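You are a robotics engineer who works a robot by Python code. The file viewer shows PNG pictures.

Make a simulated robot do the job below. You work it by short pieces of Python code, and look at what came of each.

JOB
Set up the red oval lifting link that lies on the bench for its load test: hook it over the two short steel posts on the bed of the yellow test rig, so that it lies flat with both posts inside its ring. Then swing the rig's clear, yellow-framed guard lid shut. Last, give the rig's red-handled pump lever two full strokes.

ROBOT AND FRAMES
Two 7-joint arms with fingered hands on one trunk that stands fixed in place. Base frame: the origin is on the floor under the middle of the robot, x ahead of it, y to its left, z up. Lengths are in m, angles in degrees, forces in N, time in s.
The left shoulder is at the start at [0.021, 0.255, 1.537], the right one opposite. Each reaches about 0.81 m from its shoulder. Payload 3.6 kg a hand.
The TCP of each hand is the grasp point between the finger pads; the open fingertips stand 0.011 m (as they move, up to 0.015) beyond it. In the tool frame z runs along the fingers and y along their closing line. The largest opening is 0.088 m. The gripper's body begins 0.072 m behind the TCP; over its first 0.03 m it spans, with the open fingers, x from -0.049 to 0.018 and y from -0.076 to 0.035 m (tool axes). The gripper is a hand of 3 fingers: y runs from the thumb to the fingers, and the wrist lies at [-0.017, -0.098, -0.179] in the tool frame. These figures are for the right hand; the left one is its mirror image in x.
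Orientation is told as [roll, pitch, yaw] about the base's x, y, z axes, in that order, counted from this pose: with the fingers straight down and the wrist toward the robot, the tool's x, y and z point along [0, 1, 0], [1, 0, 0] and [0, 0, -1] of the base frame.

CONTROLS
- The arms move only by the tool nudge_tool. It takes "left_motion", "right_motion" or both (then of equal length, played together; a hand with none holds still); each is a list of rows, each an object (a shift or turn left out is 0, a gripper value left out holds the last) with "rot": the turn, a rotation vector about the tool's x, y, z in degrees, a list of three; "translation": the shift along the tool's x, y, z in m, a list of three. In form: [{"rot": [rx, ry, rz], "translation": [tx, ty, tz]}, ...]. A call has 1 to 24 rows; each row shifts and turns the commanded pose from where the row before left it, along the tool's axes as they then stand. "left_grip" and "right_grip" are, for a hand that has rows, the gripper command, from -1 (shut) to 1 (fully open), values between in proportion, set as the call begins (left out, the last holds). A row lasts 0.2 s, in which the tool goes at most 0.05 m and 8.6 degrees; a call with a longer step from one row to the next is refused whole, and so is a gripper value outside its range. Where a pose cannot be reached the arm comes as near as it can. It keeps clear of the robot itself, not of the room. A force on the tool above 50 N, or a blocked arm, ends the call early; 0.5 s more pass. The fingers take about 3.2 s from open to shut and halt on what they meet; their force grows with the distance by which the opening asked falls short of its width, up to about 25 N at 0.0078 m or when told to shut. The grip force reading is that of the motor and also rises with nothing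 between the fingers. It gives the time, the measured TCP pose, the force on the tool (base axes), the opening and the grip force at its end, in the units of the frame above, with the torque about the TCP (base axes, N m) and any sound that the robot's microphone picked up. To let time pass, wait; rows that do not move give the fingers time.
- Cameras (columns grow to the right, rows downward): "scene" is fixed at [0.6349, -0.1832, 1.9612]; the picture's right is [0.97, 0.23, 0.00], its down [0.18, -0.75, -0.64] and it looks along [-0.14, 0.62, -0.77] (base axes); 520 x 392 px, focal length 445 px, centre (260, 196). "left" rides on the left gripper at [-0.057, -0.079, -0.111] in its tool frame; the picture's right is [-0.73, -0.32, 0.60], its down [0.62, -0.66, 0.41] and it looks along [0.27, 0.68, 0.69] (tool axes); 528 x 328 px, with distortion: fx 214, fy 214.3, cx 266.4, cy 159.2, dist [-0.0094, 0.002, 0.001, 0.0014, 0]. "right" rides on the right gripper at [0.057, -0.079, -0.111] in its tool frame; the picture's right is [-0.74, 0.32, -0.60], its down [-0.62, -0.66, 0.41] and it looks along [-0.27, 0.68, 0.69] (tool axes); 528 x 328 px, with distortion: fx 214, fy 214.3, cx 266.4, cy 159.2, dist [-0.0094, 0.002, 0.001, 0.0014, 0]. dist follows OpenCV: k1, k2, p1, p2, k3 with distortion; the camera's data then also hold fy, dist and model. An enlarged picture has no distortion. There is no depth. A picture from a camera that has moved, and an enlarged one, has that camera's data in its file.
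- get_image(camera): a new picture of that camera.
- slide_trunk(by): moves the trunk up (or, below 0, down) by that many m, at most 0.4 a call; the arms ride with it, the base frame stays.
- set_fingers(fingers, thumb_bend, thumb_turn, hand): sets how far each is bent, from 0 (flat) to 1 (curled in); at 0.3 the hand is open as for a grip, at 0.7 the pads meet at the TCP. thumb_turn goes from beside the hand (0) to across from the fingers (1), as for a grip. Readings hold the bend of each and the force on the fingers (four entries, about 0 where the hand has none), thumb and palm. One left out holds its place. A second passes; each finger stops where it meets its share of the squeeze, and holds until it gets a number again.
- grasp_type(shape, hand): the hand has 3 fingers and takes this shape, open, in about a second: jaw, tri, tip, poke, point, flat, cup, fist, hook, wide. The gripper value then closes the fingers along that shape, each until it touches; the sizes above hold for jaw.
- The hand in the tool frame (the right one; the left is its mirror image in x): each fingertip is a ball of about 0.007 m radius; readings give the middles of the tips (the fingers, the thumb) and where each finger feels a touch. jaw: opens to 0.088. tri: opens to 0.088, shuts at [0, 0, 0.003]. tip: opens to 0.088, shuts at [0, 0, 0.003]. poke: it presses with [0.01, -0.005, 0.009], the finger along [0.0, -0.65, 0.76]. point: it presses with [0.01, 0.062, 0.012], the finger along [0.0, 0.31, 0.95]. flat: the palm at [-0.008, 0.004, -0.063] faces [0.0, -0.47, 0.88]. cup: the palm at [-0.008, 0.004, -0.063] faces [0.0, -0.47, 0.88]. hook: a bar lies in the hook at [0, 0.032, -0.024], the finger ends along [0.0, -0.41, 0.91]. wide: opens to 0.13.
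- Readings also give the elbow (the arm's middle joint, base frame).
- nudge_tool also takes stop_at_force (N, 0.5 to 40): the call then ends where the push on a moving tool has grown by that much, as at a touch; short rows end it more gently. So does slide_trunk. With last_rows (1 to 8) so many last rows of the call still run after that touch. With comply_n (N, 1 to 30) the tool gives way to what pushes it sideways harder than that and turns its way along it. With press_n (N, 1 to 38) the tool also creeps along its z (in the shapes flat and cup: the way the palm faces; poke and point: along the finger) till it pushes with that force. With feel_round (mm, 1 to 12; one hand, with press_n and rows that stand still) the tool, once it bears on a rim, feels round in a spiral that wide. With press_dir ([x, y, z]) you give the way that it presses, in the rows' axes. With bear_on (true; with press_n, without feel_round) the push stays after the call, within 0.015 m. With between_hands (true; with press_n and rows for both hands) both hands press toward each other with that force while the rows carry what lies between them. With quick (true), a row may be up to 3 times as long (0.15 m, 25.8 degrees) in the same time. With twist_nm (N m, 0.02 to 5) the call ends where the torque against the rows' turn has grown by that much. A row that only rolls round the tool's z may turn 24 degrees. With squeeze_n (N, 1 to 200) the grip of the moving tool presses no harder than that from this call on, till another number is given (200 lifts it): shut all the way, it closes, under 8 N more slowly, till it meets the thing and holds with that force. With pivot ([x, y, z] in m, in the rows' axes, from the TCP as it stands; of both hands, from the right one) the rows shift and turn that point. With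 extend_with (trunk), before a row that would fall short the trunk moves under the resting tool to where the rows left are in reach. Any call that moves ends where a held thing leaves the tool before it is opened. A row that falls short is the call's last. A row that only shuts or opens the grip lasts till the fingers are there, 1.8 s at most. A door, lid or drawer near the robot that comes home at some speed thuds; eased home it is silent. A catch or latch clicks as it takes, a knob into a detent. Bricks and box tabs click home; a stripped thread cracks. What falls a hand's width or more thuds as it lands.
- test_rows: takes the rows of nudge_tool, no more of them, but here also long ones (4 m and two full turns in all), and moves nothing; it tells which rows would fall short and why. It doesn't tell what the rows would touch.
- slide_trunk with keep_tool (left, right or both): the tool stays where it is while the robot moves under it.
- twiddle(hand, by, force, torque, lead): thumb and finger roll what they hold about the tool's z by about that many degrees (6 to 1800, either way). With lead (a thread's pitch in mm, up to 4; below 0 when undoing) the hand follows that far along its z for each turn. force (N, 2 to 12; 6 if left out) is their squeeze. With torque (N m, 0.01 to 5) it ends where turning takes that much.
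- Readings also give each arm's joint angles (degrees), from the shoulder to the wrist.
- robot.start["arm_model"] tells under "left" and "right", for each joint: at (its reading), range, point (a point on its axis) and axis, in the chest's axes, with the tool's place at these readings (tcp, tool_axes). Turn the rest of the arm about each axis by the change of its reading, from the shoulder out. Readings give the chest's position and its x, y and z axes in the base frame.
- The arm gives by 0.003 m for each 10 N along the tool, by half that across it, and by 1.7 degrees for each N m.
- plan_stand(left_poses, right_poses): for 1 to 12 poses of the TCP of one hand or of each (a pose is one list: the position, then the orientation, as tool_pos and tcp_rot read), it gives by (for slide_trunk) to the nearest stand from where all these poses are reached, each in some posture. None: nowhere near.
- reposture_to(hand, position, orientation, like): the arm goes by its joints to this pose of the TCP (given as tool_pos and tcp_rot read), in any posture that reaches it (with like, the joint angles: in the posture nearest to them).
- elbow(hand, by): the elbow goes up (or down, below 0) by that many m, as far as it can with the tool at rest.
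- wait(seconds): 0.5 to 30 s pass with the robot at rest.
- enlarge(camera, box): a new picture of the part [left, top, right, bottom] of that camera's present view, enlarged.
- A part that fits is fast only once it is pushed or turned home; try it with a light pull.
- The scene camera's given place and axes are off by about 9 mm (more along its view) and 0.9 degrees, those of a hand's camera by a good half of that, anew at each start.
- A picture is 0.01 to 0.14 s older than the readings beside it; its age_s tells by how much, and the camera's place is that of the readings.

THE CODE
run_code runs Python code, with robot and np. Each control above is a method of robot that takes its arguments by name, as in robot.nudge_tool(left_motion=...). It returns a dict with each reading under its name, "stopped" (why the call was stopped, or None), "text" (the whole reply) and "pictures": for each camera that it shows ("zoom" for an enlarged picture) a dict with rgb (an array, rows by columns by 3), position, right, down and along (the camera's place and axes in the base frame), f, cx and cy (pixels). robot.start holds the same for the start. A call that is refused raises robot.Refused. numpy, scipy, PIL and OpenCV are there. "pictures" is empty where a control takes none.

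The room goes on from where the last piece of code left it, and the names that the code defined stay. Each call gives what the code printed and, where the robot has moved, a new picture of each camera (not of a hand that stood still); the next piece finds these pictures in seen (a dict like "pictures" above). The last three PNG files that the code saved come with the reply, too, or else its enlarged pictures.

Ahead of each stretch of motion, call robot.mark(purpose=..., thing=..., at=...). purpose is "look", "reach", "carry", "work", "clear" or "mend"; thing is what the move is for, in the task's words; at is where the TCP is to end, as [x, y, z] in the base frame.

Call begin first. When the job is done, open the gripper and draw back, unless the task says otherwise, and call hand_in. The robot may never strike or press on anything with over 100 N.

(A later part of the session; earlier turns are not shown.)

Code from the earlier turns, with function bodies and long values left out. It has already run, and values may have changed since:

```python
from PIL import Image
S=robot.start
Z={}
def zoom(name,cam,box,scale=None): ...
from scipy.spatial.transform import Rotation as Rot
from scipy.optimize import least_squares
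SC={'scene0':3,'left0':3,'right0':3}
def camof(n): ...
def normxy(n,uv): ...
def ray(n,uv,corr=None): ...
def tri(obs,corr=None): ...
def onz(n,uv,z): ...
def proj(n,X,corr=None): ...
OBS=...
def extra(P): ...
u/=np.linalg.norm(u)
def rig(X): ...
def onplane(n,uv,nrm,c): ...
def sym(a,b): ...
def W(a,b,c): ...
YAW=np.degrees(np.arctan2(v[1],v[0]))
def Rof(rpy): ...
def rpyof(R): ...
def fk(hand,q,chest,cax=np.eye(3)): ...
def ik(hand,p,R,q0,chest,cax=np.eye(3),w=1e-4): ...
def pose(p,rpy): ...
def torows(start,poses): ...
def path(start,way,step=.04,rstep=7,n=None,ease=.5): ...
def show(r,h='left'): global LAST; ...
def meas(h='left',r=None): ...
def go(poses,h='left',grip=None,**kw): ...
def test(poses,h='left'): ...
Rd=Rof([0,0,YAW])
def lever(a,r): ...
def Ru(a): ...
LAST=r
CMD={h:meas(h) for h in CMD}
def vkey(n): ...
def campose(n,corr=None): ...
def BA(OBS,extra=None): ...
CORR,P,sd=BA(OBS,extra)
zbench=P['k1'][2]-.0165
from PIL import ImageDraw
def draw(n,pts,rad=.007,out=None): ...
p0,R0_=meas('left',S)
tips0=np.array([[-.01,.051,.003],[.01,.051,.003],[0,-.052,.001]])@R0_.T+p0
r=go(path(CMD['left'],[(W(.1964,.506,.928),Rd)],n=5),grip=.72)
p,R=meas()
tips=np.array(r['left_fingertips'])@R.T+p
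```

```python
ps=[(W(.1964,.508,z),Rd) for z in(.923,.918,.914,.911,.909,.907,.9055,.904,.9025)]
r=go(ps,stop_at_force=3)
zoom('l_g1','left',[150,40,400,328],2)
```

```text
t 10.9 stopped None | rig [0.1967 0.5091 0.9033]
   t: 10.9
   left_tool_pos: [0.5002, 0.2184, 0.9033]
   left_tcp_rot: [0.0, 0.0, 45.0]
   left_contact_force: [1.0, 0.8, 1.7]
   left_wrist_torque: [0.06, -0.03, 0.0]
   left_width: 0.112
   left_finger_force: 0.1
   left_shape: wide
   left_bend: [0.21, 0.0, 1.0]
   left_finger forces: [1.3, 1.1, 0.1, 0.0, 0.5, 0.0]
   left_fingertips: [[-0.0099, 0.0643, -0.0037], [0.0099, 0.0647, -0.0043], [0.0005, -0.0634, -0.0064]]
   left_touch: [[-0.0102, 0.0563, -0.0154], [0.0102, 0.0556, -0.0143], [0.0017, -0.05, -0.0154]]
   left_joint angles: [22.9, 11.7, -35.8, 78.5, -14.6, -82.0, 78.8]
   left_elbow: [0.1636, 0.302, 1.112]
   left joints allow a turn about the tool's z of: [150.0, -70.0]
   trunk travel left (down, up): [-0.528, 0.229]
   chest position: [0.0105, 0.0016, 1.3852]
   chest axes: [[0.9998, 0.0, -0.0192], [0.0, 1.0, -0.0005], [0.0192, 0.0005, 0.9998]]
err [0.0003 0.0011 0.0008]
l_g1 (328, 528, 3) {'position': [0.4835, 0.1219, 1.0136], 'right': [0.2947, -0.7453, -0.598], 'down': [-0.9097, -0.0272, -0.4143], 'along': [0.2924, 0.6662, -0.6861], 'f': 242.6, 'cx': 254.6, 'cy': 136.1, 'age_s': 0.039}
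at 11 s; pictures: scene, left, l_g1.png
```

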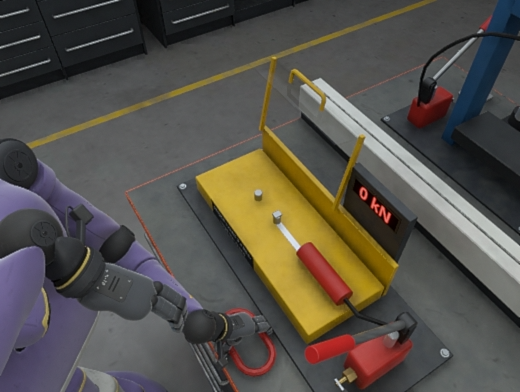

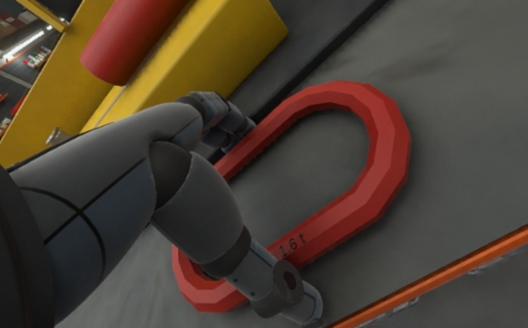

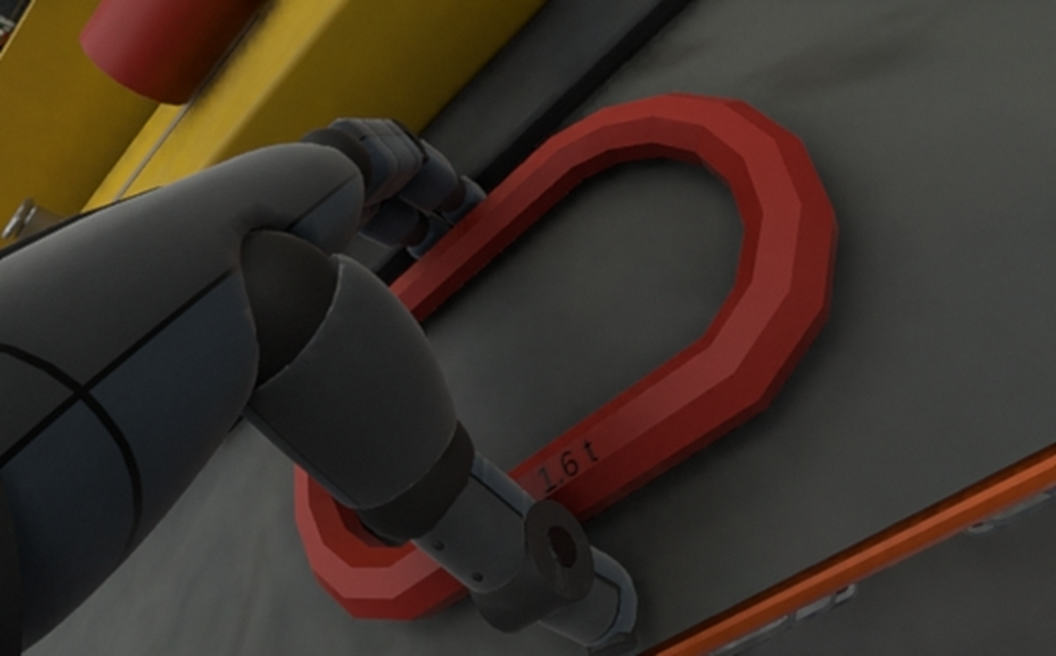

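```python
zoom('l_g2','left',[190,70,320,190],2)
zoom('s_g1','scene',[205,305,290,385],2)
p,R=meas();tips=np.array(r['left_fingertips'])@R.T+p;tch=np.array(r['left_touch'])@R.T+p;print([rig(t) for t in tips],[rig(t) for t in tch])
for n in('l_g1','l_g2','s_g1'):draw(n,list(tips)+list(tch)+[P[k] for k in('k1','k2','k3','k4')],.001)
```

```text
l_g2 (328, 528, 3) {'position': [0.4835, 0.1219, 1.0136], 'right': [0.2947, -0.7453, -0.598], 'down': [-0.9097, -0.0272, -0.4143], 'along': [0.2924, 0.6662, -0.6861], 'f': 584.1, 'cx': 295.5, 'cy': 244.3, 'age_s': 0.039}
s_g1 (392, 520, 3) {'position': [0.6349, -0.1832, 1.9612], 'right': [0.9739, 0.2268, 0.0], 'down': [0.1751, -0.7519, -0.6356], 'along': [-0.1441, 0.6191, -0.772], 'f': 2182.3, 'cx': 321.2, 'cy': -534.1, 'age_s': 0.075}
[array([0.2062, 0.5735, 0.907 ]), array([0.1864, 0.5738, 0.9076]), array([0.1965, 0.4457, 0.9097])] [array([0.2066, 0.5655, 0.9187]), array([0.1862, 0.5647, 0.9176]), array([0.1952, 0.4591, 0.9187])]
at 11 s; pictures: l_g1.png, l_g2.png, s_g1.png
```

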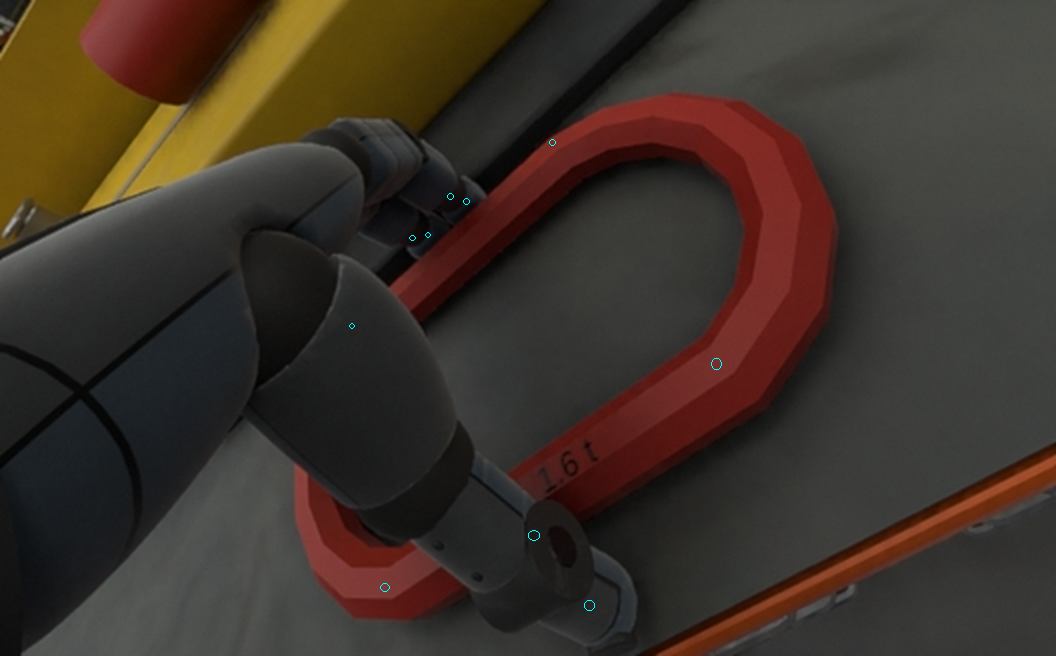

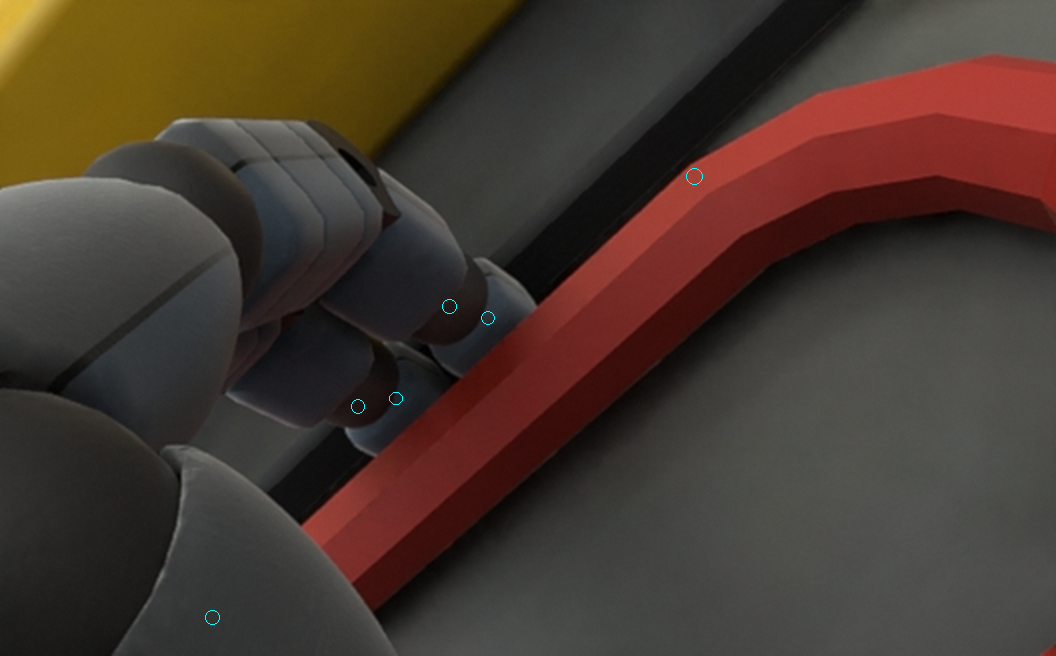

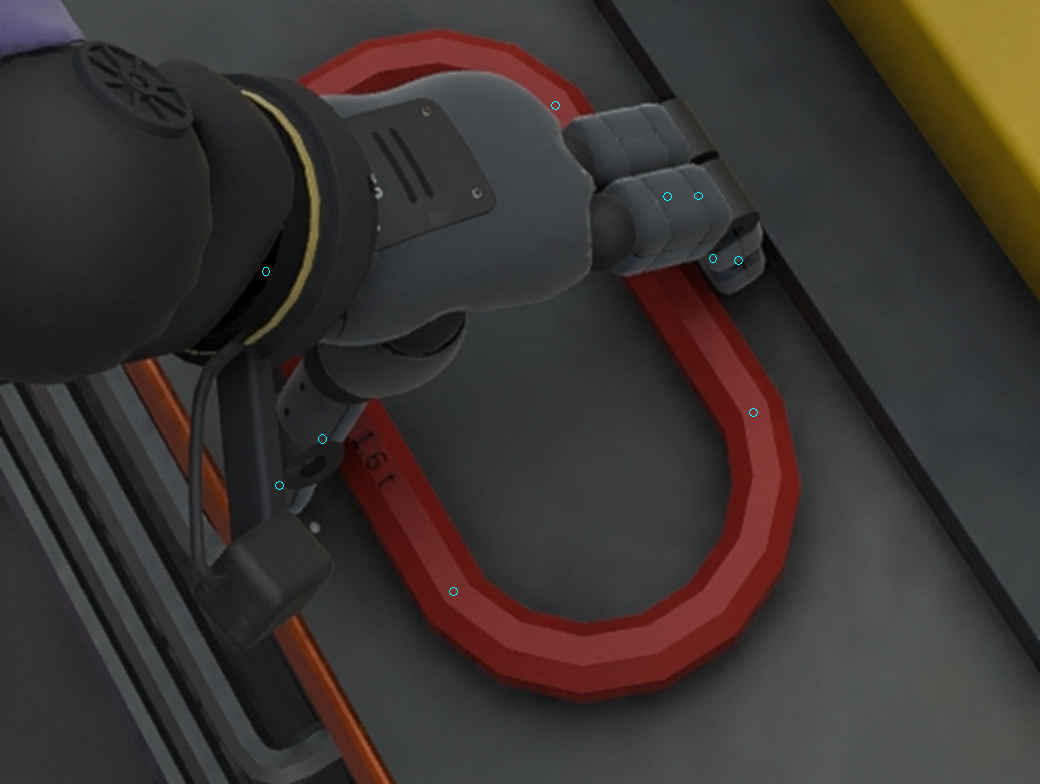

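```python
robot.mark(purpose='reach',thing='red oval lifting link',at=W(.1964,.509,.9045).tolist())
r=go([(W(.1964,.509,.9045),Rd)]*5,grip=-1)
zoom('l_g1','left',[150,40,400,328],2)
```

```text
t 12.0 stopped None | rig [0.1951 0.5081 0.9062]
   t: 12.0
   left_tool_pos: [0.4984, 0.2188, 0.9062]
   left_tcp_rot: [0.1, 0.1, 45.0]
   left_contact_force: [1.5, 0.6, 0.8]
   left_mean force: [1.2, 0.69, 0.63]
   left_wrist_torque: [0.03, -0.03, -0.03]
   left_width: 0.1107
   left_finger_force: 5.5
   left_shape: wide
   left_bend: [0.22, 0.0, 1.0]
   left_finger forces: [2.0, 2.0, 0.0, 0.1, 2.9, 0.0]
   left_fingertips: [[-0.0099, 0.0622, -0.0043], [0.0108, 0.0613, -0.0036], [0.0006, -0.06, -0.0046]]
   left_touch: [[-0.0099, 0.0563, -0.0129], [0.0097, 0.0563, -0.0134], [0.0013, -0.0499, -0.0133]]
   left_joint angles: [22.9, 11.8, -35.7, 78.9, -14.4, -82.4, 78.5]
   left_elbow: [0.165, 0.3029, 1.1098]
   left joints allow a turn about the tool's z of: [150.0, -70.0]
   trunk travel left (down, up): [-0.528, 0.229]
   chest position: [0.0106, 0.0015, 1.3851]
   chest axes: [[0.9998, 0.0, -0.0193], [0.0, 1.0, -0.0005], [0.0193, 0.0005, 0.9998]]
err [-0.0013 -0.0009  0.0017]
l_g1 (328, 528, 3) {'position': [0.4836, 0.122, 1.0155], 'right': [0.2929, -0.7448, -0.5996], 'down': [-0.9111, -0.0271, -0.4113], 'along': [0.2901, 0.6668, -0.6865], 'f': 242.6, 'cx': 254.6, 'cy': 136.1, 'age_s': 0.054}
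at 12 s; pictures: scene, l_g1.png
```

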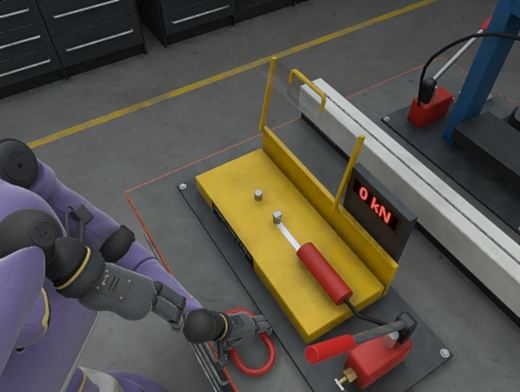

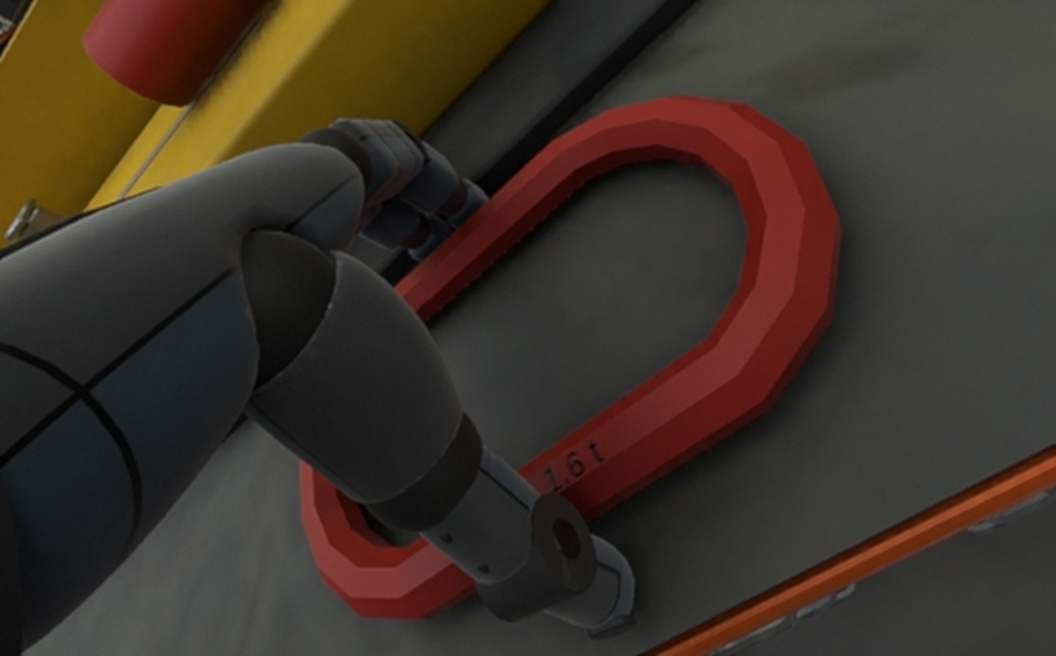

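```python
r=robot.wait(seconds=1.0);show(r)
```

```text
t 13.0 stopped None | rig [0.1952 0.5088 0.9066]
   t: 13.0
   left_tool_pos: [0.4989, 0.2192, 0.9066]
   left_tcp_rot: [0.1, 0.0, 45.0]
   left_contact_force: [0.7, 1.4, 1.0]
   left_mean force: [0.84, 0.78, 0.71]
   left_wrist_torque: [0.06, -0.07, -0.02]
   left_width: 0.1086
   left_finger_force: 11.9
   left_shape: wide
   left_bend: [0.23, 0.0, 1.0]
   left_finger forces: [4.4, 4.0, 0.0, 0.1, 6.2, 0.0]
   left_fingertips: [[-0.0098, 0.0603, -0.0031], [0.0104, 0.0612, -0.0024], [0.0006, -0.06, -0.0046]]
   left_touch: [[-0.0097, 0.0554, -0.0113], [0.0099, 0.055, -0.0126], [0.0009, -0.0509, -0.0129]]
   left_joint angles: [22.9, 11.8, -35.7, 79.0, -14.5, -82.4, 78.6]
   left_elbow: [0.165, 0.3029, 1.1098]
   trunk travel left (down, up): [-0.528, 0.229]
   chest position: [0.0106, 0.0017, 1.3852]
   chest axes: [[0.9998, 0.0, -0.0193], [0.0, 1.0, -0.0005], [0.0193, 0.0005, 0.9998]]
at 13 s; pictures: scene
```

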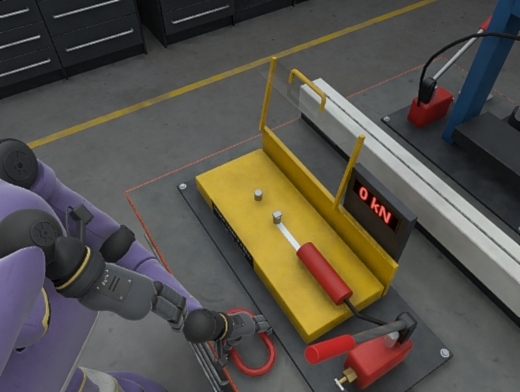

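```python
r=robot.wait(seconds=2.0);show(r)
```

```text
t 15.0 stopped None | rig [0.1964 0.5081 0.9063]
   t: 15.0
   left_tool_pos: [0.4993, 0.2179, 0.9063]
   left_tcp_rot: [-0.1, -0.1, 44.8]
   left_contact_force: [1.1, 1.1, 2.4]
   left_mean force: [1.45, 1.79, 2.32]
   left_wrist_torque: [0.09, -0.09, -0.03]
   left_width: 0.1077
   left_finger_force: 25.1
   left_shape: wide
   left_bend: [0.24, 0.0, 1.0]
   left_finger forces: [13.4, 11.9, 0.1, 0.0, 22.6, 0.1]
   left_fingertips: [[-0.0109, 0.0606, -0.0021], [0.0097, 0.0599, -0.0025], [-0.0004, -0.0576, -0.0037]]
   left_touch: [[-0.0109, 0.0552, -0.0104], [0.0098, 0.0549, -0.0099], [0.0007, -0.0515, -0.0114]]
   left_joint angles: [22.9, 11.9, -35.7, 79.1, -14.5, -82.3, 78.5]
   left_elbow: [0.165, 0.3029, 1.1098]
   trunk travel left (down, up): [-0.528, 0.229]
   chest position: [0.0105, 0.0017, 1.3852]
   chest axes: [[0.9998, 0.0, -0.0193], [0.0, 1.0, -0.0006], [0.0193, 0.0006, 0.9998]]
at 15 s; pictures: scene
```

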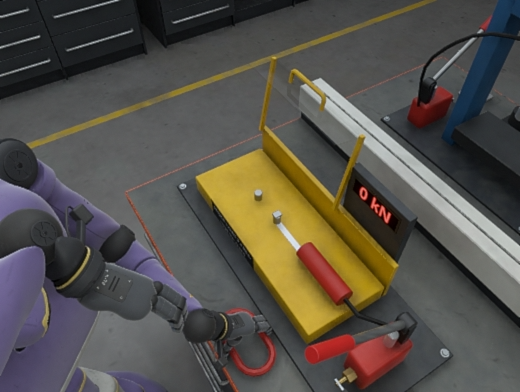

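```python
mid=(rig(P['postA'])+rig(P['postB']))/2;print(mid)
robot.mark(purpose='carry',thing='red oval lifting link',at=W(mid[0],mid[1]-.002,.976).tolist())
r=go([(W(.1964,.5085,z),Rd) for z in(.907,.912,.919,.926,.930)])
zoom('l_g1','left',[150,40,400,328],2)
```

```text
[-0.0839  0.7486  1.0004]
t 16.3 stopped None | rig [0.1952 0.5084 0.9291]
   t: 16.3
   left_tool_pos: [0.4986, 0.2189, 0.9291]
   left_tcp_rot: [0.1, 0.0, 44.9]
   left_contact_force: [0.4, -0.7, -7.9]
   left_wrist_torque: [-0.02, 0.0, -0.03]
   left_width: 0.1071
   left_finger_force: 25.2
   left_shape: wide
   left_bend: [0.24, 0.0, 1.0]
   left_finger forces: [14.2, 11.1, 0.1, 0.0, 24.2, 0.1]
   left_fingertips: [[-0.0109, 0.0606, -0.0021], [0.0097, 0.0599, -0.0025], [-0.0006, -0.0588, -0.002]]
   left_touch: [[-0.01, 0.0544, -0.0095], [0.0093, 0.0541, -0.01], [0.0005, -0.0515, -0.0117]]
   left_joint angles: [23.3, 13.2, -35.8, 84.0, -12.8, -86.8, 77.2]
   left_elbow: [0.1649, 0.3084, 1.1118]
   left joints allow a turn about the tool's z of: [160.0, -80.0]
   trunk travel left (down, up): [-0.528, 0.229]
   chest position: [0.0111, 0.0006, 1.3866]
   chest axes: [[0.9998, 0.0, -0.0198], [0.0, 1.0, -0.0007], [0.0198, 0.0007, 0.9998]]
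err [-0.0012 -0.0001 -0.0009]
l_g1 (328, 528, 3) {'position': [0.4826, 0.1241, 1.0385], 'right': [0.2917, -0.7453, -0.5994], 'down': [-0.9118, -0.0274, -0.4097], 'along': [0.289, 0.6661, -0.6876], 'f': 242.6, 'cx': 254.6, 'cy': 136.1, 'age_s': 0.03}
at 16 s; pictures: scene, left, l_g1.png
```

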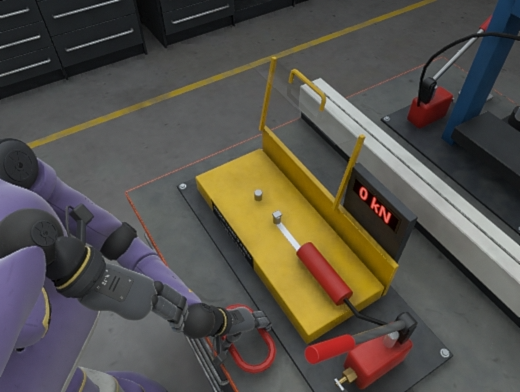

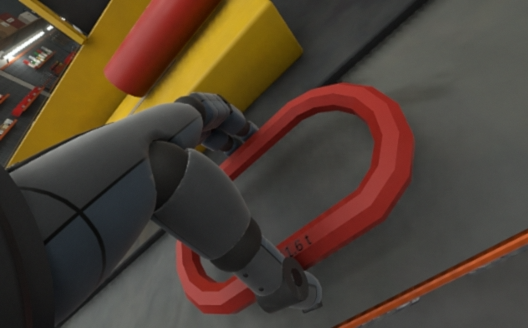

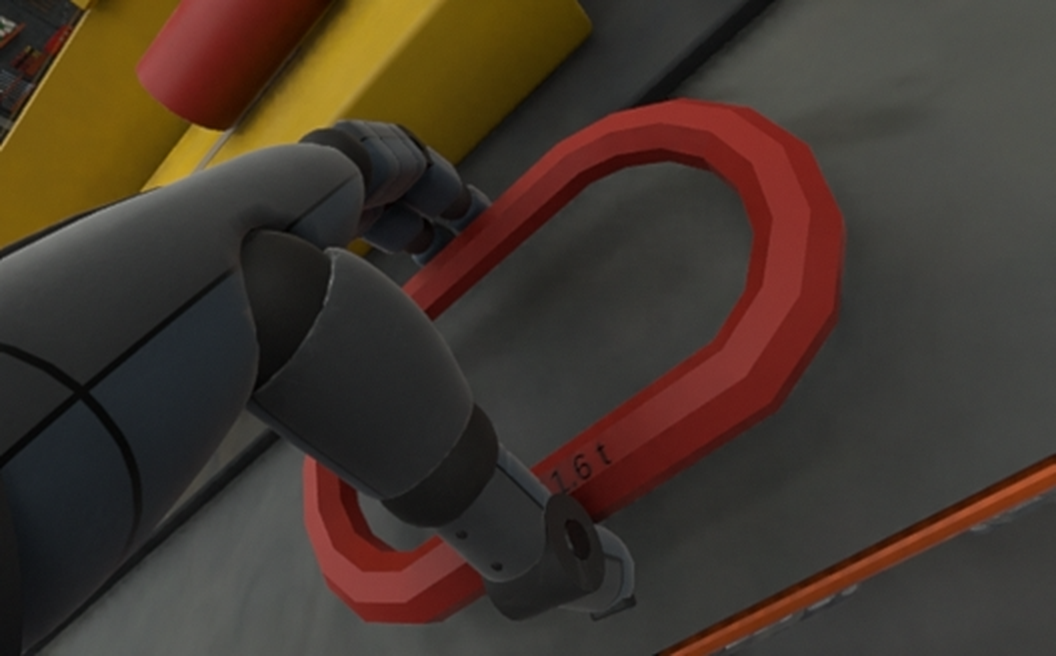

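```python
ps=path(CMD['left'],[(W(.172,.520,1.0),Rd),(W(.04,.63,1.04),Rd),(W(-.084,.7472,1.028),Rd)],n=16,ease=.8)
print(np.array([rig(p) for p,_ in ps]))
t=robot.test_rows(left_motion=torows(CMD['left'],ps+[(W(-.084,.7472,.975),Rd)]))['text'];print(t)
if t.startswith('every'):
    r=go(ps)
    zoom('l_p1','left',[150,40,440,328],2)
    zoom('s_p1','scene',[205,135,325,245],2)
    p,R=meas()
    for n in('l_p1','s_p1'):draw(n,[P['postA'],P['postB']]+[p+R@np.array([a,b+.0015,-.0095]) for a in(-.0474,.0474) for b in(-.0426,.0426)],.001)
```

```text
[[ 0.1944  0.5088  0.9405]
 [ 0.1901  0.5102  0.9587]
 [ 0.1828  0.5136  0.9812]
 [ 0.1724  0.5197  0.9996]
 [ 0.1567  0.5309  1.0112]
 [ 0.133   0.5496  1.0222]
 [ 0.1035  0.5741  1.0313]
 [ 0.0719  0.6013  1.0375]
 [ 0.0425  0.6277  1.04  ]
 [ 0.0165  0.6517  1.0399]
 [-0.0081  0.6745  1.0393]
 [-0.0306  0.6956  1.0378]
 [-0.0501  0.7142  1.0354]
 [-0.0659  0.7295  1.0325]
 [-0.0775  0.7408  1.0298]
 [-0.084   0.7472  1.028 ]]
every row is in reach
left fingertips at the last pose, as now bent (base frame): [[0.522, 0.62, 0.977], [0.508, 0.635, 0.977], [0.431, 0.544, 0.978]]
t 20.7 stopped None | rig [-0.083   0.748   1.0278]
   t: 20.7
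   left_tool_pos: [0.4732, 0.5852, 1.0278]
   left_tcp_rot: [0.1, 0.0, 44.9]
   left_contact_force: [-0.4, 0.4, -8.3]
   left_wrist_torque: [0.01, 0.02, 0.0]
   left_width: 0.1064
   left_finger_force: 24.9
   left_shape: wide
   left_bend: [0.25, 0.0, 1.0]
   left_finger forces: [13.4, 11.4, 0.1, 0.0, 23.4, 0.0]
   left_fingertips: [[-0.0099, 0.0593, -0.0021], [0.0095, 0.0591, -0.0023], [-0.0003, -0.0594, -0.0026]]
   left_touch: [[-0.0101, 0.0539, -0.0089], [0.0092, 0.054, -0.0092], [0.0, -0.0519, -0.0121]]
   left_joint angles: [13.9, 49.0, -2.4, 84.1, 23.2, -69.8, 45.0]
   left_elbow: [0.1032, 0.4866, 1.1912]
   left joints allow a turn about the tool's z of: [90.0, -90.0]
   trunk travel left (down, up): [-0.528, 0.229]
   chest position: [0.0092, 0.0027, 1.3851]
   chest axes: [[0.9998, 0.0, -0.0198], [0.0, 1.0, -0.0021], [0.0198, 0.0021, 0.9998]]
err [ 0.001   0.0008 -0.0002]
l_p1 (328, 528, 3) {'position': [0.4554, 0.4893, 1.1377], 'right': [0.2922, -0.7466, -0.5978], 'down': [-0.9114, -0.0278, -0.4106], 'along': [0.2899, 0.6647, -0.6885], 'f': 242.6, 'cx': 231.6, 'cy': 136.1, 'age_s': 0.039}
s_p1 (392, 520, 3) {'position': [0.6349, -0.1832, 1.9612], 'right': [0.9739, 0.2268, 0.0], 'down': [0.1751, -0.7519, -0.6356], 'along': [-0.1441, 0.6191, -0.772], 'f': 1587.1, 'cx': 242.2, 'cy': 217.4, 'age_s': 0.075}
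at 21 s; pictures: scene, left, l_p1.png, s_p1.png
```

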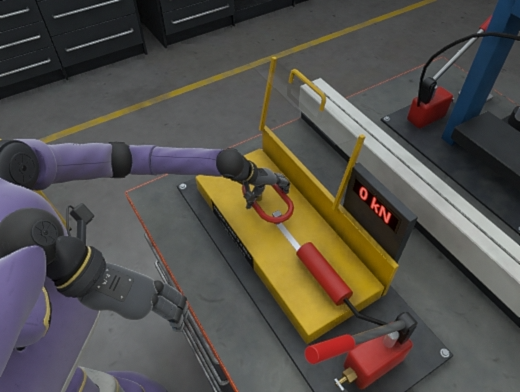

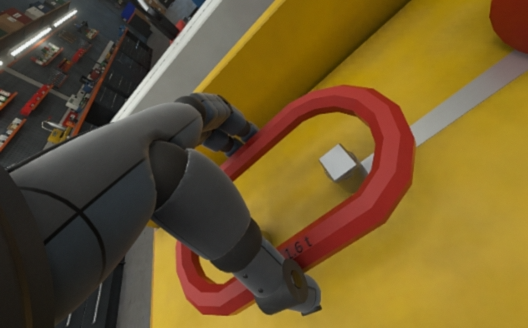

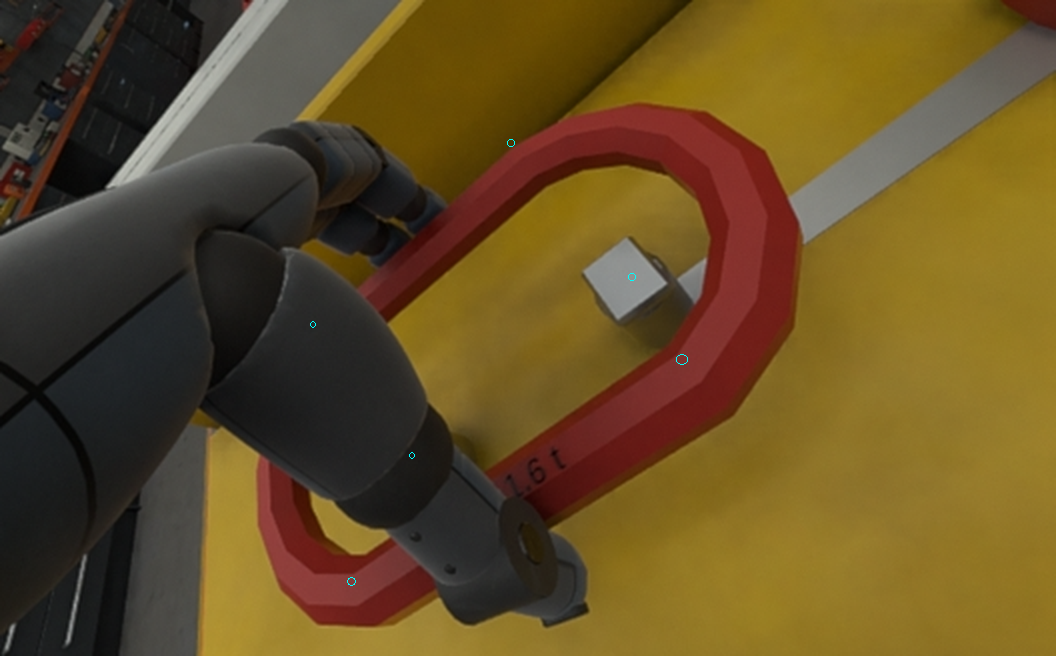

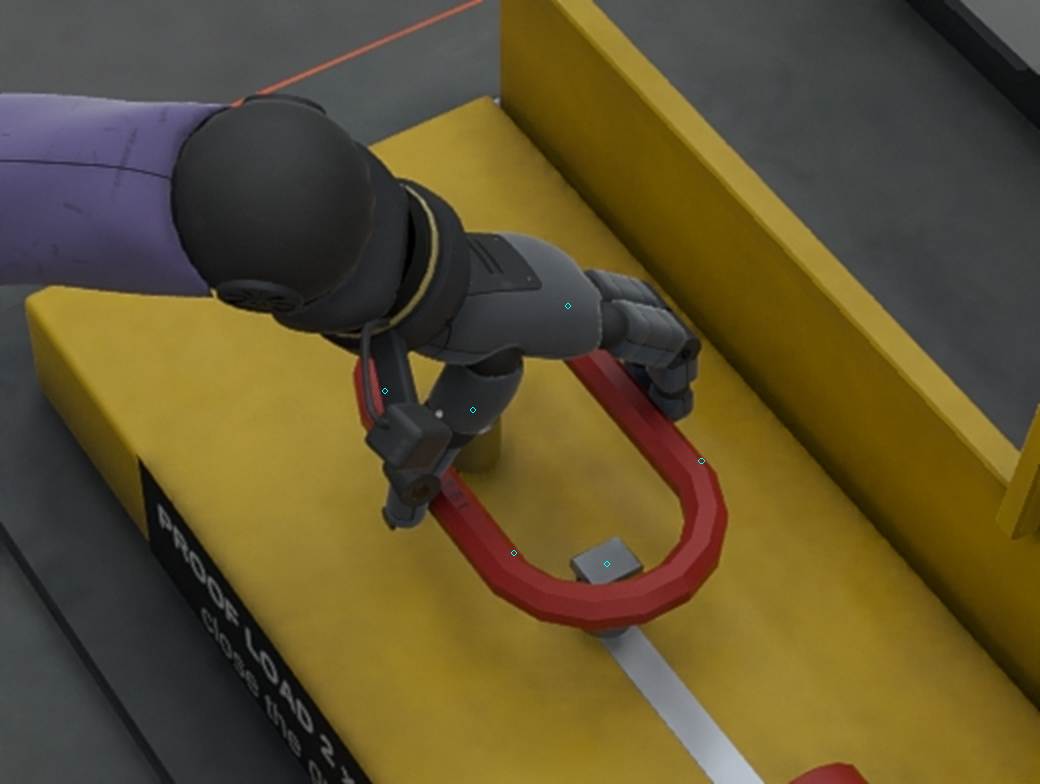

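```python
ps=[(W(-.0855,.7472,z),Rd) for z in(1.018,1.008,.998,.99,.985,.982,.980,.9785,.977,.9755,.974,.9725,.971)]
r=go(ps,stop_at_force=6)
zoom('l_p1','left',[150,40,440,328],2)
zoom('s_p1','scene',[205,145,325,255],2)
```

```text
t 24.3 stopped stopped in row 12 (left hand): the force on the tool changed by as much as was asked; the commanded pose now lies on the row's line, as far along as the tool got | rig [-0.0848  0.7476  0.979 ]
   t: 24.3
   left_tool_pos: [0.4717, 0.5862, 0.979]
   left_tcp_rot: [-0.2, -0.1, 45.0]
   left_contact_force: [1.1, 0.3, -4.5]
   left_wrist_torque: [-0.03, -0.05, -0.05]
   left_width: 0.1063
   left_finger_force: 24.8
   left_shape: wide
   left_bend: [0.25, 0.0, 1.0]
   left_finger forces: [13.3, 11.1, 0.0, 0.1, 22.9, 0.0]
   left_fingertips: [[-0.0099, 0.0593, -0.0021], [0.0095, 0.0591, -0.0023], [-0.0003, -0.0594, -0.0026]]
   left_touch: [[-0.0101, 0.0541, -0.0088], [0.0102, 0.0543, -0.0097], [-0.0001, -0.0521, -0.0116]]
   left_joint angles: [13.1, 45.5, -3.9, 77.8, 20.1, -62.4, 45.0]
   left_elbow: [0.1002, 0.4771, 1.1788]
   left joints allow a turn about the tool's z of: [80.0, -90.0]
   trunk travel left (down, up): [-0.528, 0.23]
   chest position: [0.0089, 0.0023, 1.3851]
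   chest axes: [[0.9998, -0.0001, -0.0195], [0.0, 1.0, -0.0017], [0.0195, 0.0017, 0.9998]]
   stopped in row 12 (left hand): the force on the tool changed by as much as was asked; the commanded pose now lies on the row's line, as far along as the tool got
err [0.0007 0.0004 0.008 ]
l_p1 (328, 528, 3) {'position': [0.4538, 0.4902, 1.091], 'right': [0.2966, -0.7455, -0.5969], 'down': [-0.9093, -0.0296, -0.415], 'along': [0.2917, 0.6659, -0.6867], 'f': 242.6, 'cx': 231.6, 'cy': 136.1, 'age_s': 0.049}
s_p1 (392, 520, 3) {'position': [0.6349, -0.1832, 1.9612], 'right': [0.9739, 0.2268, 0.0], 'down': [0.1751, -0.7519, -0.6356], 'along': [-0.1441, 0.6191, -0.772], 'f': 1587.1, 'cx': 242.2, 'cy': 181.7, 'age_s': 0.119}
at 24 s; pictures: scene, left, l_p1.png, s_p1.png
```

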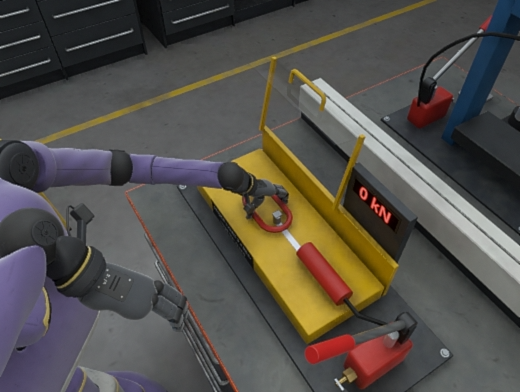

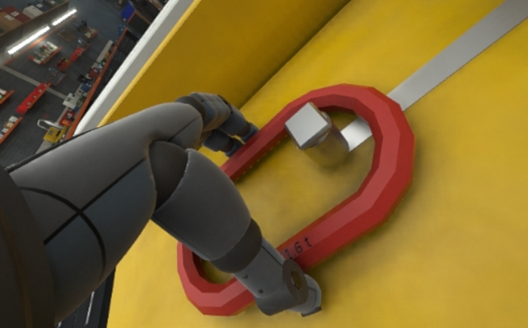

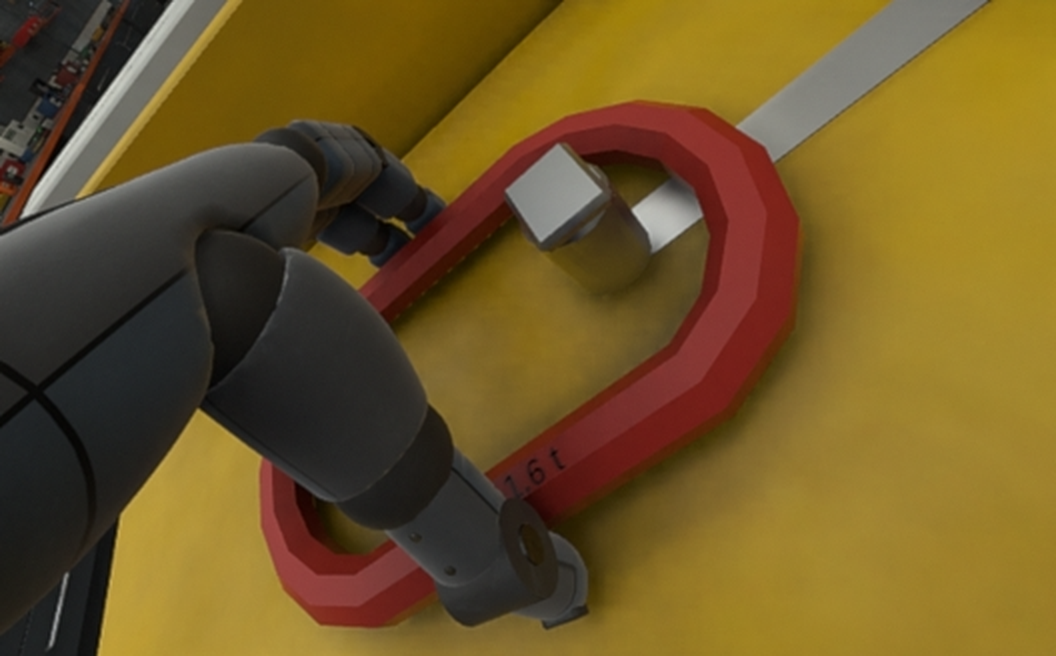

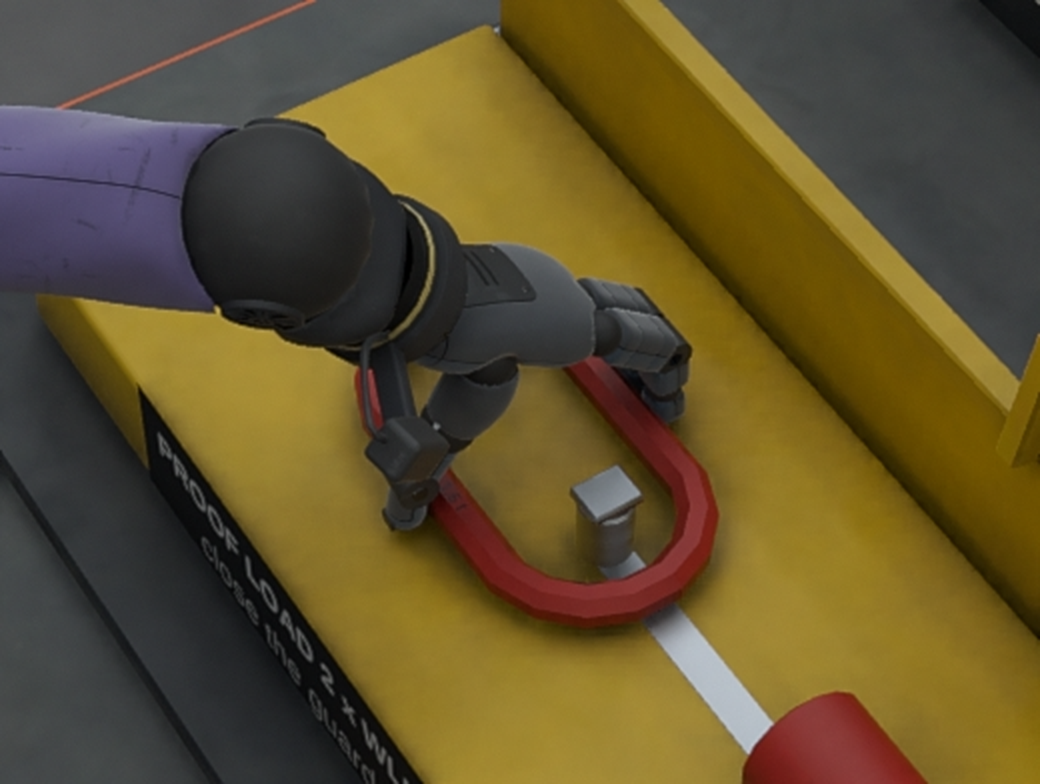

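```python
Z['l_p2']=Z['l_p1'];OBS['postB']+=[('l_p2',(558,194))]
robot.mark(purpose='clear',thing='red oval lifting link',at=W(-.085,.7476,.978).tolist())
p,R=CMD['left']
r=go([(p-[0,0,.0008],R)]*5,grip=.9)
CORR,P,sd=BA(OBS,extra)
for k in P:print(k,rig(P[k]),sd[k])
uL=rig(P['railLtop'])[0];uR=rig(P['railRbot'])[0];um=(uL+uR)/2
print('railLbot',rig(onplane('s_handle',(158,635),u,uL)),'railRtop',rig(onplane('s_handle',(910,680),u,uR)))
sym((375,277),(606,484));sym((405,180),(618,352));sym((405,217),(597,385))
print('skirt',rig(onplane('s_handle',(55,143),u,uL)),rig(onplane('s_handle',(712,750),u,uR)))
zoom('s_p1','scene',[205,145,325,255],2)
```

```text
t 26.0 stopped None | rig [-0.0841  0.7476  0.9778]
   t: 26.0
   left_tool_pos: [0.4722, 0.5857, 0.9778]
   left_tcp_rot: [0.1, 0.2, 44.8]
   left_contact_force: [0.2, -0.9, 0.4]
   left_mean force: [-0.06, -0.08, -0.19]
   left_wrist_torque: [0.04, 0.04, 0.02]
   left_width: 0.1246
   left_finger_force: 0.0
   left_shape: wide
   left_bend: [0.17, 0.0, 1.0]
   left_finger forces: [0.0, 0.1, 0.1, 0.0, 0.1, 0.0]
   left_fingertips: [[-0.0093, 0.0692, -0.0093], [0.0099, 0.068, -0.0091], [-0.0005, -0.0689, -0.0108]]
   left_joint angles: [13.7, 45.4, -4.2, 76.9, 20.2, -62.5, 44.5]
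   left_elbow: [0.1016, 0.4758, 1.177]
   left joints allow a turn about the tool's z of: [80.0, -80.0]
   trunk travel left (down, up): [-0.528, 0.23]
   chest position: [0.009, 0.0026, 1.387]
   chest axes: [[0.9998, 0.0, -0.0192], [0.0, 1.0, -0.0014], [0.0192, 0.0014, 0.9998]]
err [ 0.0007  0.     -0.0004]
cost 28.801545383461686 77
postA [-0.1342  0.7481  0.9969] [0.0021 0.0021 0.0035]
postB [-0.0346  0.7483  1.0041] [0.002  0.0019 0.0032]
boltFR [0.4748 0.5959 0.9167] [0.0029 0.0023 0.0042]
boltBR [0.4743 0.9011 0.9167] [0.0031 0.0027 0.0042]
piston [0.4044 0.7592 1.0567] [0.0021 0.0021 0.0033]
leverEnd [0.4061 0.5195 1.2806] [0.0021 0.0019 0.003 ]
valve [0.4033 0.623  0.9508] [0.0021 0.0021 0.0035]
bedFR [0.2831 0.6316 0.9691] [0.0019 0.0019 0.003 ]
railLtop [-0.3019  0.9035  1.2965] [0.0027 0.0049 0.0045]
railRbot [0.0652 0.8603 1.058 ] [0.0022 0.0026 0.0033]
wallR [0.2825 0.8804 1.0582] [0.0029 0.0025 0.0041]
k1 [0.1488 0.4678 0.9155] [0.002  0.0019 0.0031]
k2 [0.2435 0.468  0.9158] [0.002  0.0019 0.0031]
k3 [0.1489 0.5531 0.9156] [0.0019 0.0019 0.0031]
k4 [0.2441 0.5534 0.9152] [0.002  0.0019 0.0031]
railLbot [-0.3019  0.8624  1.0571] railRtop [0.0652 0.9045 1.2951]
0.0652210077688435 [-0.1836  0.8771  1.2999] [-0.0531  0.8776  1.3003]
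0.056659241607085825 [-0.175   0.8808  1.3418] [-0.0617  0.8832  1.3438]
0.05305187367888137 [-0.1714  0.8791  1.3302] [-0.0653  0.8794  1.3304]
skirt [-0.3019  0.8206  1.3058] [0.0652 0.8277 1.3045]
s_p1 (392, 520, 3) {'position': [0.6349, -0.1832, 1.9612], 'right': [0.9739, 0.2268, 0.0], 'down': [0.1751, -0.7519, -0.6356], 'along': [-0.1441, 0.6191, -0.772], 'f': 1587.1, 'cx': 242.2, 'cy': 181.7, 'age_s': 0.073}
at 26 s; pictures: scene, left, s_p1.png
```

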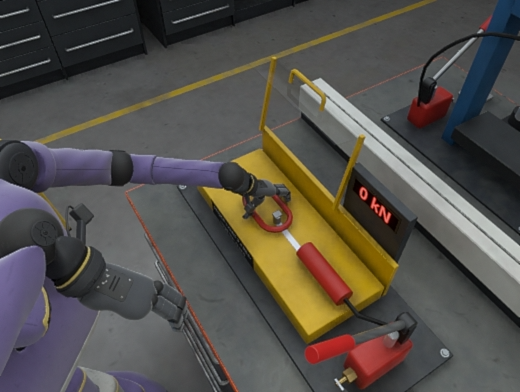

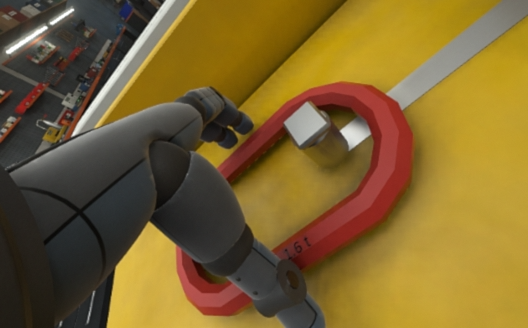

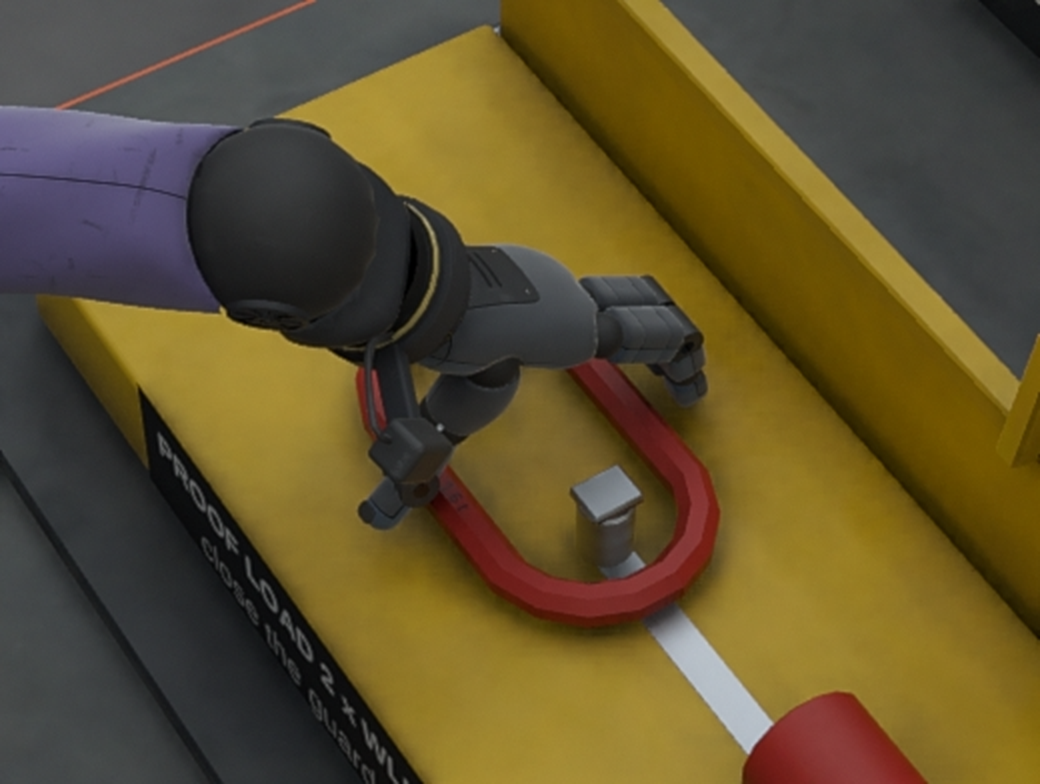

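```python
HG=np.array([.862,1.058]);HB=np.array([.882,1.336]);UH=-.118
def Rp(pitch):return Rof([0,pitch,YAW])
def hpos(a):
    d=HB-HG;c,s=np.cos(np.radians(a)),np.sin(np.radians(a));return W(UH,HG[0]+c*d[0]-s*d[1],HG[1]+s*d[0]+c*d[1])
ch=np.array(LAST['chest position']);cax=LAST['chest axes']
for p0_,p1_ in((10,-90),(0,-80),(-5,-75),(-15,-70)):
    pre=hpos(0)-Rp(p0_)[:,2]*.045
    way=[(W(-.087,.744,1.04),Rd),(W(-.10,.725,1.20),Rp(-15)),(W(-.112,.745,1.355),Rp(-20)),(pre,Rp(p0_))]
    arc=[(hpos(a),Rp(p0_+(p1_-p0_)*a/100)) for a in range(0,101,10)]
    print(p0_,p1_);test(way+arc)
    q=np.array(LAST['left_joint angles'])
    for i,(p,R) in enumerate(way+arc):
        q,e=ik('left',p,R,q,ch,cax)
        if i<5 or i%2==0:print('  ',rig(p),q.round(0),round(e,3),rig(fk('left',q,ch,cax)[2][5]))
```

```text
10 -90
left hand would fall short: row 4, 5 (row 4: the arm is stretched; short by 0.03 m and 6.0 degrees; another posture of the arm reaches the last pose; with extend_with the robot looks for a place from which the rows are in reach)
left fingertips at the last pose, as now bent (base frame): [[0.332, 0.483, 1.098], [0.318, 0.497, 1.099], [0.324, 0.489, 0.961]]
   [-0.087  0.744  1.04 ] [ 14.  50.  -2.  85.  24. -71.  44.] 0.0 [-0.1037  0.6461  1.2189]
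   [-0.1    0.725  1.2  ] [  7.  57.  13. 110.  21. -84.  47.] 0.0 [-0.1167  0.5842  1.3474]
   [-0.112  0.745  1.355] [ 33.  66.   7. 106.  30. -94.  40.] 0.0 [-0.1287  0.5919  1.4896]
   [-0.118   0.8898  1.3803] [106.  43. -27.  11.  15. -78.   5.] 0.361 [-0.1367  0.776   1.5563]
   [-0.118  0.882  1.336] [102.  44. -28.  11.  19. -77.   5.] 0.23 [-0.136   0.7854  1.5196]
   [-0.118   0.7857  1.3261] [107.  40. -17.   4.   5. -78.   2.] 0.931 [-0.1284  0.7803  1.5342]
   [-0.118   0.6986  1.2838] [104.  38.  29.   4. -41. -79.   1.] 2.086 [-0.1142  0.7849  1.5101]
   [-0.118   0.6312  1.2143] [ 37.  23. -45.   4. -93. -98. 170.] 2.598 [-0.0808  0.5988  0.9465]
   [-0.118   0.5917  1.126 ] [  27.   18.  -49.    4.  -90. -112.  170.] 1.779 [-0.0987  0.5101  0.8772]
   [-0.118   0.5848  1.0294] [   3.   49.  -60.   78.  -82. -113.  135.] 0.0 [-0.1348  0.4058  0.9316]
0 -80
left hand would fall short: row 4 (row 4: the arm is stretched; short by 0.007 m and 1.0 degrees; another posture of the arm reaches the last pose; with extend_with the robot looks for a place from which the rows are in reach)
left fingertips at the last pose, as now bent (base frame): [[0.341, 0.491, 1.099], [0.327, 0.505, 1.099], [0.316, 0.481, 0.963]]
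   [-0.087  0.744  1.04 ] [ 14.  50.  -2.  85.  24. -71.  44.] 0.0 [-0.1037  0.6461  1.2189]
   [-0.1    0.725  1.2  ] [  7.  57.  13. 110.  21. -84.  47.] 0.0 [-0.1167  0.5842  1.3474]
   [-0.112  0.745  1.355] [ 33.  66.   7. 106.  30. -94.  40.] 0.0 [-0.1287  0.5919  1.4896]
   [-0.118  0.882  1.381] [106.  42. -20.  11.   8. -74.   4.] 0.063 [-0.135   0.7759  1.5564]
   [-0.118  0.882  1.336] [105.  41. -20.   4.   9. -68.   3.] 0.007 [-0.1347  0.7851  1.5152]
   [-0.118   0.7857  1.3261] [107.  40.  -1.   4. -12. -75.   1.] 1.079 [-0.1275  0.7806  1.5328]
   [-0.118   0.6986  1.2838] [104.  38.  46.   4. -59. -78.   0.] 2.136 [-0.1134  0.7849  1.5097]
   [-0.118   0.6312  1.2143] [ 37.  23. -41.   4. -97. -97. 170.] 2.647 [-0.0797  0.5988  0.9467]
   [-0.118   0.5917  1.126 ] [  27.   18.  -48.    4.  -90. -109.  170.] 1.925 [-0.0954  0.5077  0.8762]
   [-0.118   0.5848  1.0294] [  -2.   53.  -55.   90.  -78. -106.  131.] 0.0 [-0.1348  0.3916  0.9642]
-5 -75
every row is in reach
left fingertips at the last pose, as now bent (base frame): [[0.345, 0.495, 1.098], [0.331, 0.509, 1.099], [0.312, 0.477, 0.965]]
   [-0.087  0.744  1.04 ] [ 14.  50.  -2.  85.  24. -71.  44.] 0.0 [-0.1037  0.6461  1.2189]
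   [-0.1    0.725  1.2  ] [  7.  57.  13. 110.  21. -84.  47.] 0.0 [-0.1167  0.5842  1.3474]
   [-0.112  0.745  1.355] [ 33.  66.   7. 106.  30. -94.  40.] 0.0 [-0.1287  0.5919  1.4896]
   [-0.118   0.8781  1.3808] [ 91.  46. -16.  34.  13. -81.   7.] 0.0 [-0.1347  0.765   1.5505]
   [-0.118  0.882  1.336] [ 81.  48. -13.  40.  16. -80.  10.] 0.0 [-0.1347  0.7689  1.5057]
   [-0.118   0.7857  1.3261] [ 37.  53.  12.  96.  18. -91.  25.] 0.0 [-0.1347  0.6349  1.4633]
   [-0.118   0.6986  1.2838] [  9.  40.  28. 127.   5. -86.  29.] 0.0 [-0.1347  0.5191  1.3805]
   [-0.118   0.6312  1.2143] [-14.  20.  28. 139. -18. -59.  37.] 0.0 [-0.1347  0.4337  1.2647]
   [-0.118   0.5917  1.126 ] [-16. -16.  36. 126. -45.  -7.  42.] 0.0 [-0.1347  0.3878  1.1271]
   [-0.118   0.5848  1.0294] [-10. -18.  44.  95.  -7.  38.   1.] 0.0 [-0.1347  0.3866  0.9812]
-15 -70
every row is in reach
left fingertips at the last pose, as now bent (base frame): [[0.35, 0.499, 1.097], [0.336, 0.514, 1.097], [0.308, 0.473, 0.968]]
   [-0.087  0.744  1.04 ] [ 14.  50.  -2.  85.  24. -71.  44.] 0.0 [-0.1037  0.6461  1.2189]
   [-0.1    0.725  1.2  ] [  7.  57.  13. 110.  21. -84.  47.] 0.0 [-0.1167  0.5842  1.3474]
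   [-0.112  0.745  1.355] [ 33.  66.   7. 106.  30. -94.  40.] 0.0 [-0.1287  0.5919  1.4896]
   [-0.118   0.8704  1.3795] [ 73.  53. -11.  59.  19. -82.  16.] 0.0 [-0.1347  0.7295  1.5269]
   [-0.118  0.882  1.336] [ 67.  53. -10.  58.  20. -76.  17.] 0.0 [-0.1347  0.7412  1.4835]
   [-0.118   0.7857  1.3261] [ 29.  55.  14. 101.  17. -84.  31.] 0.0 [-0.1347  0.6193  1.4439]
   [-0.118   0.6986  1.2838] [  4.  42.  28. 128.   3. -81.  35.] 0.0 [-0.1347  0.5128  1.3678]
   [-0.118   0.6312  1.2143] [-16.  23.  27. 138. -21. -59.  42.] 0.0 [-0.1347  0.4328  1.2613]
   [-0.118   0.5917  1.126 ] [-20.  -9.  31. 128. -55. -16.  56.] 0.0 [-0.1348  0.388   1.1342]
   [-0.118   0.5848  1.0294] [ -27.   13.    8.  100. -113.  -51.  129.] 0.0 [-0.1348  0.3832  0.9987]
at 26 s; pictures: scene
```

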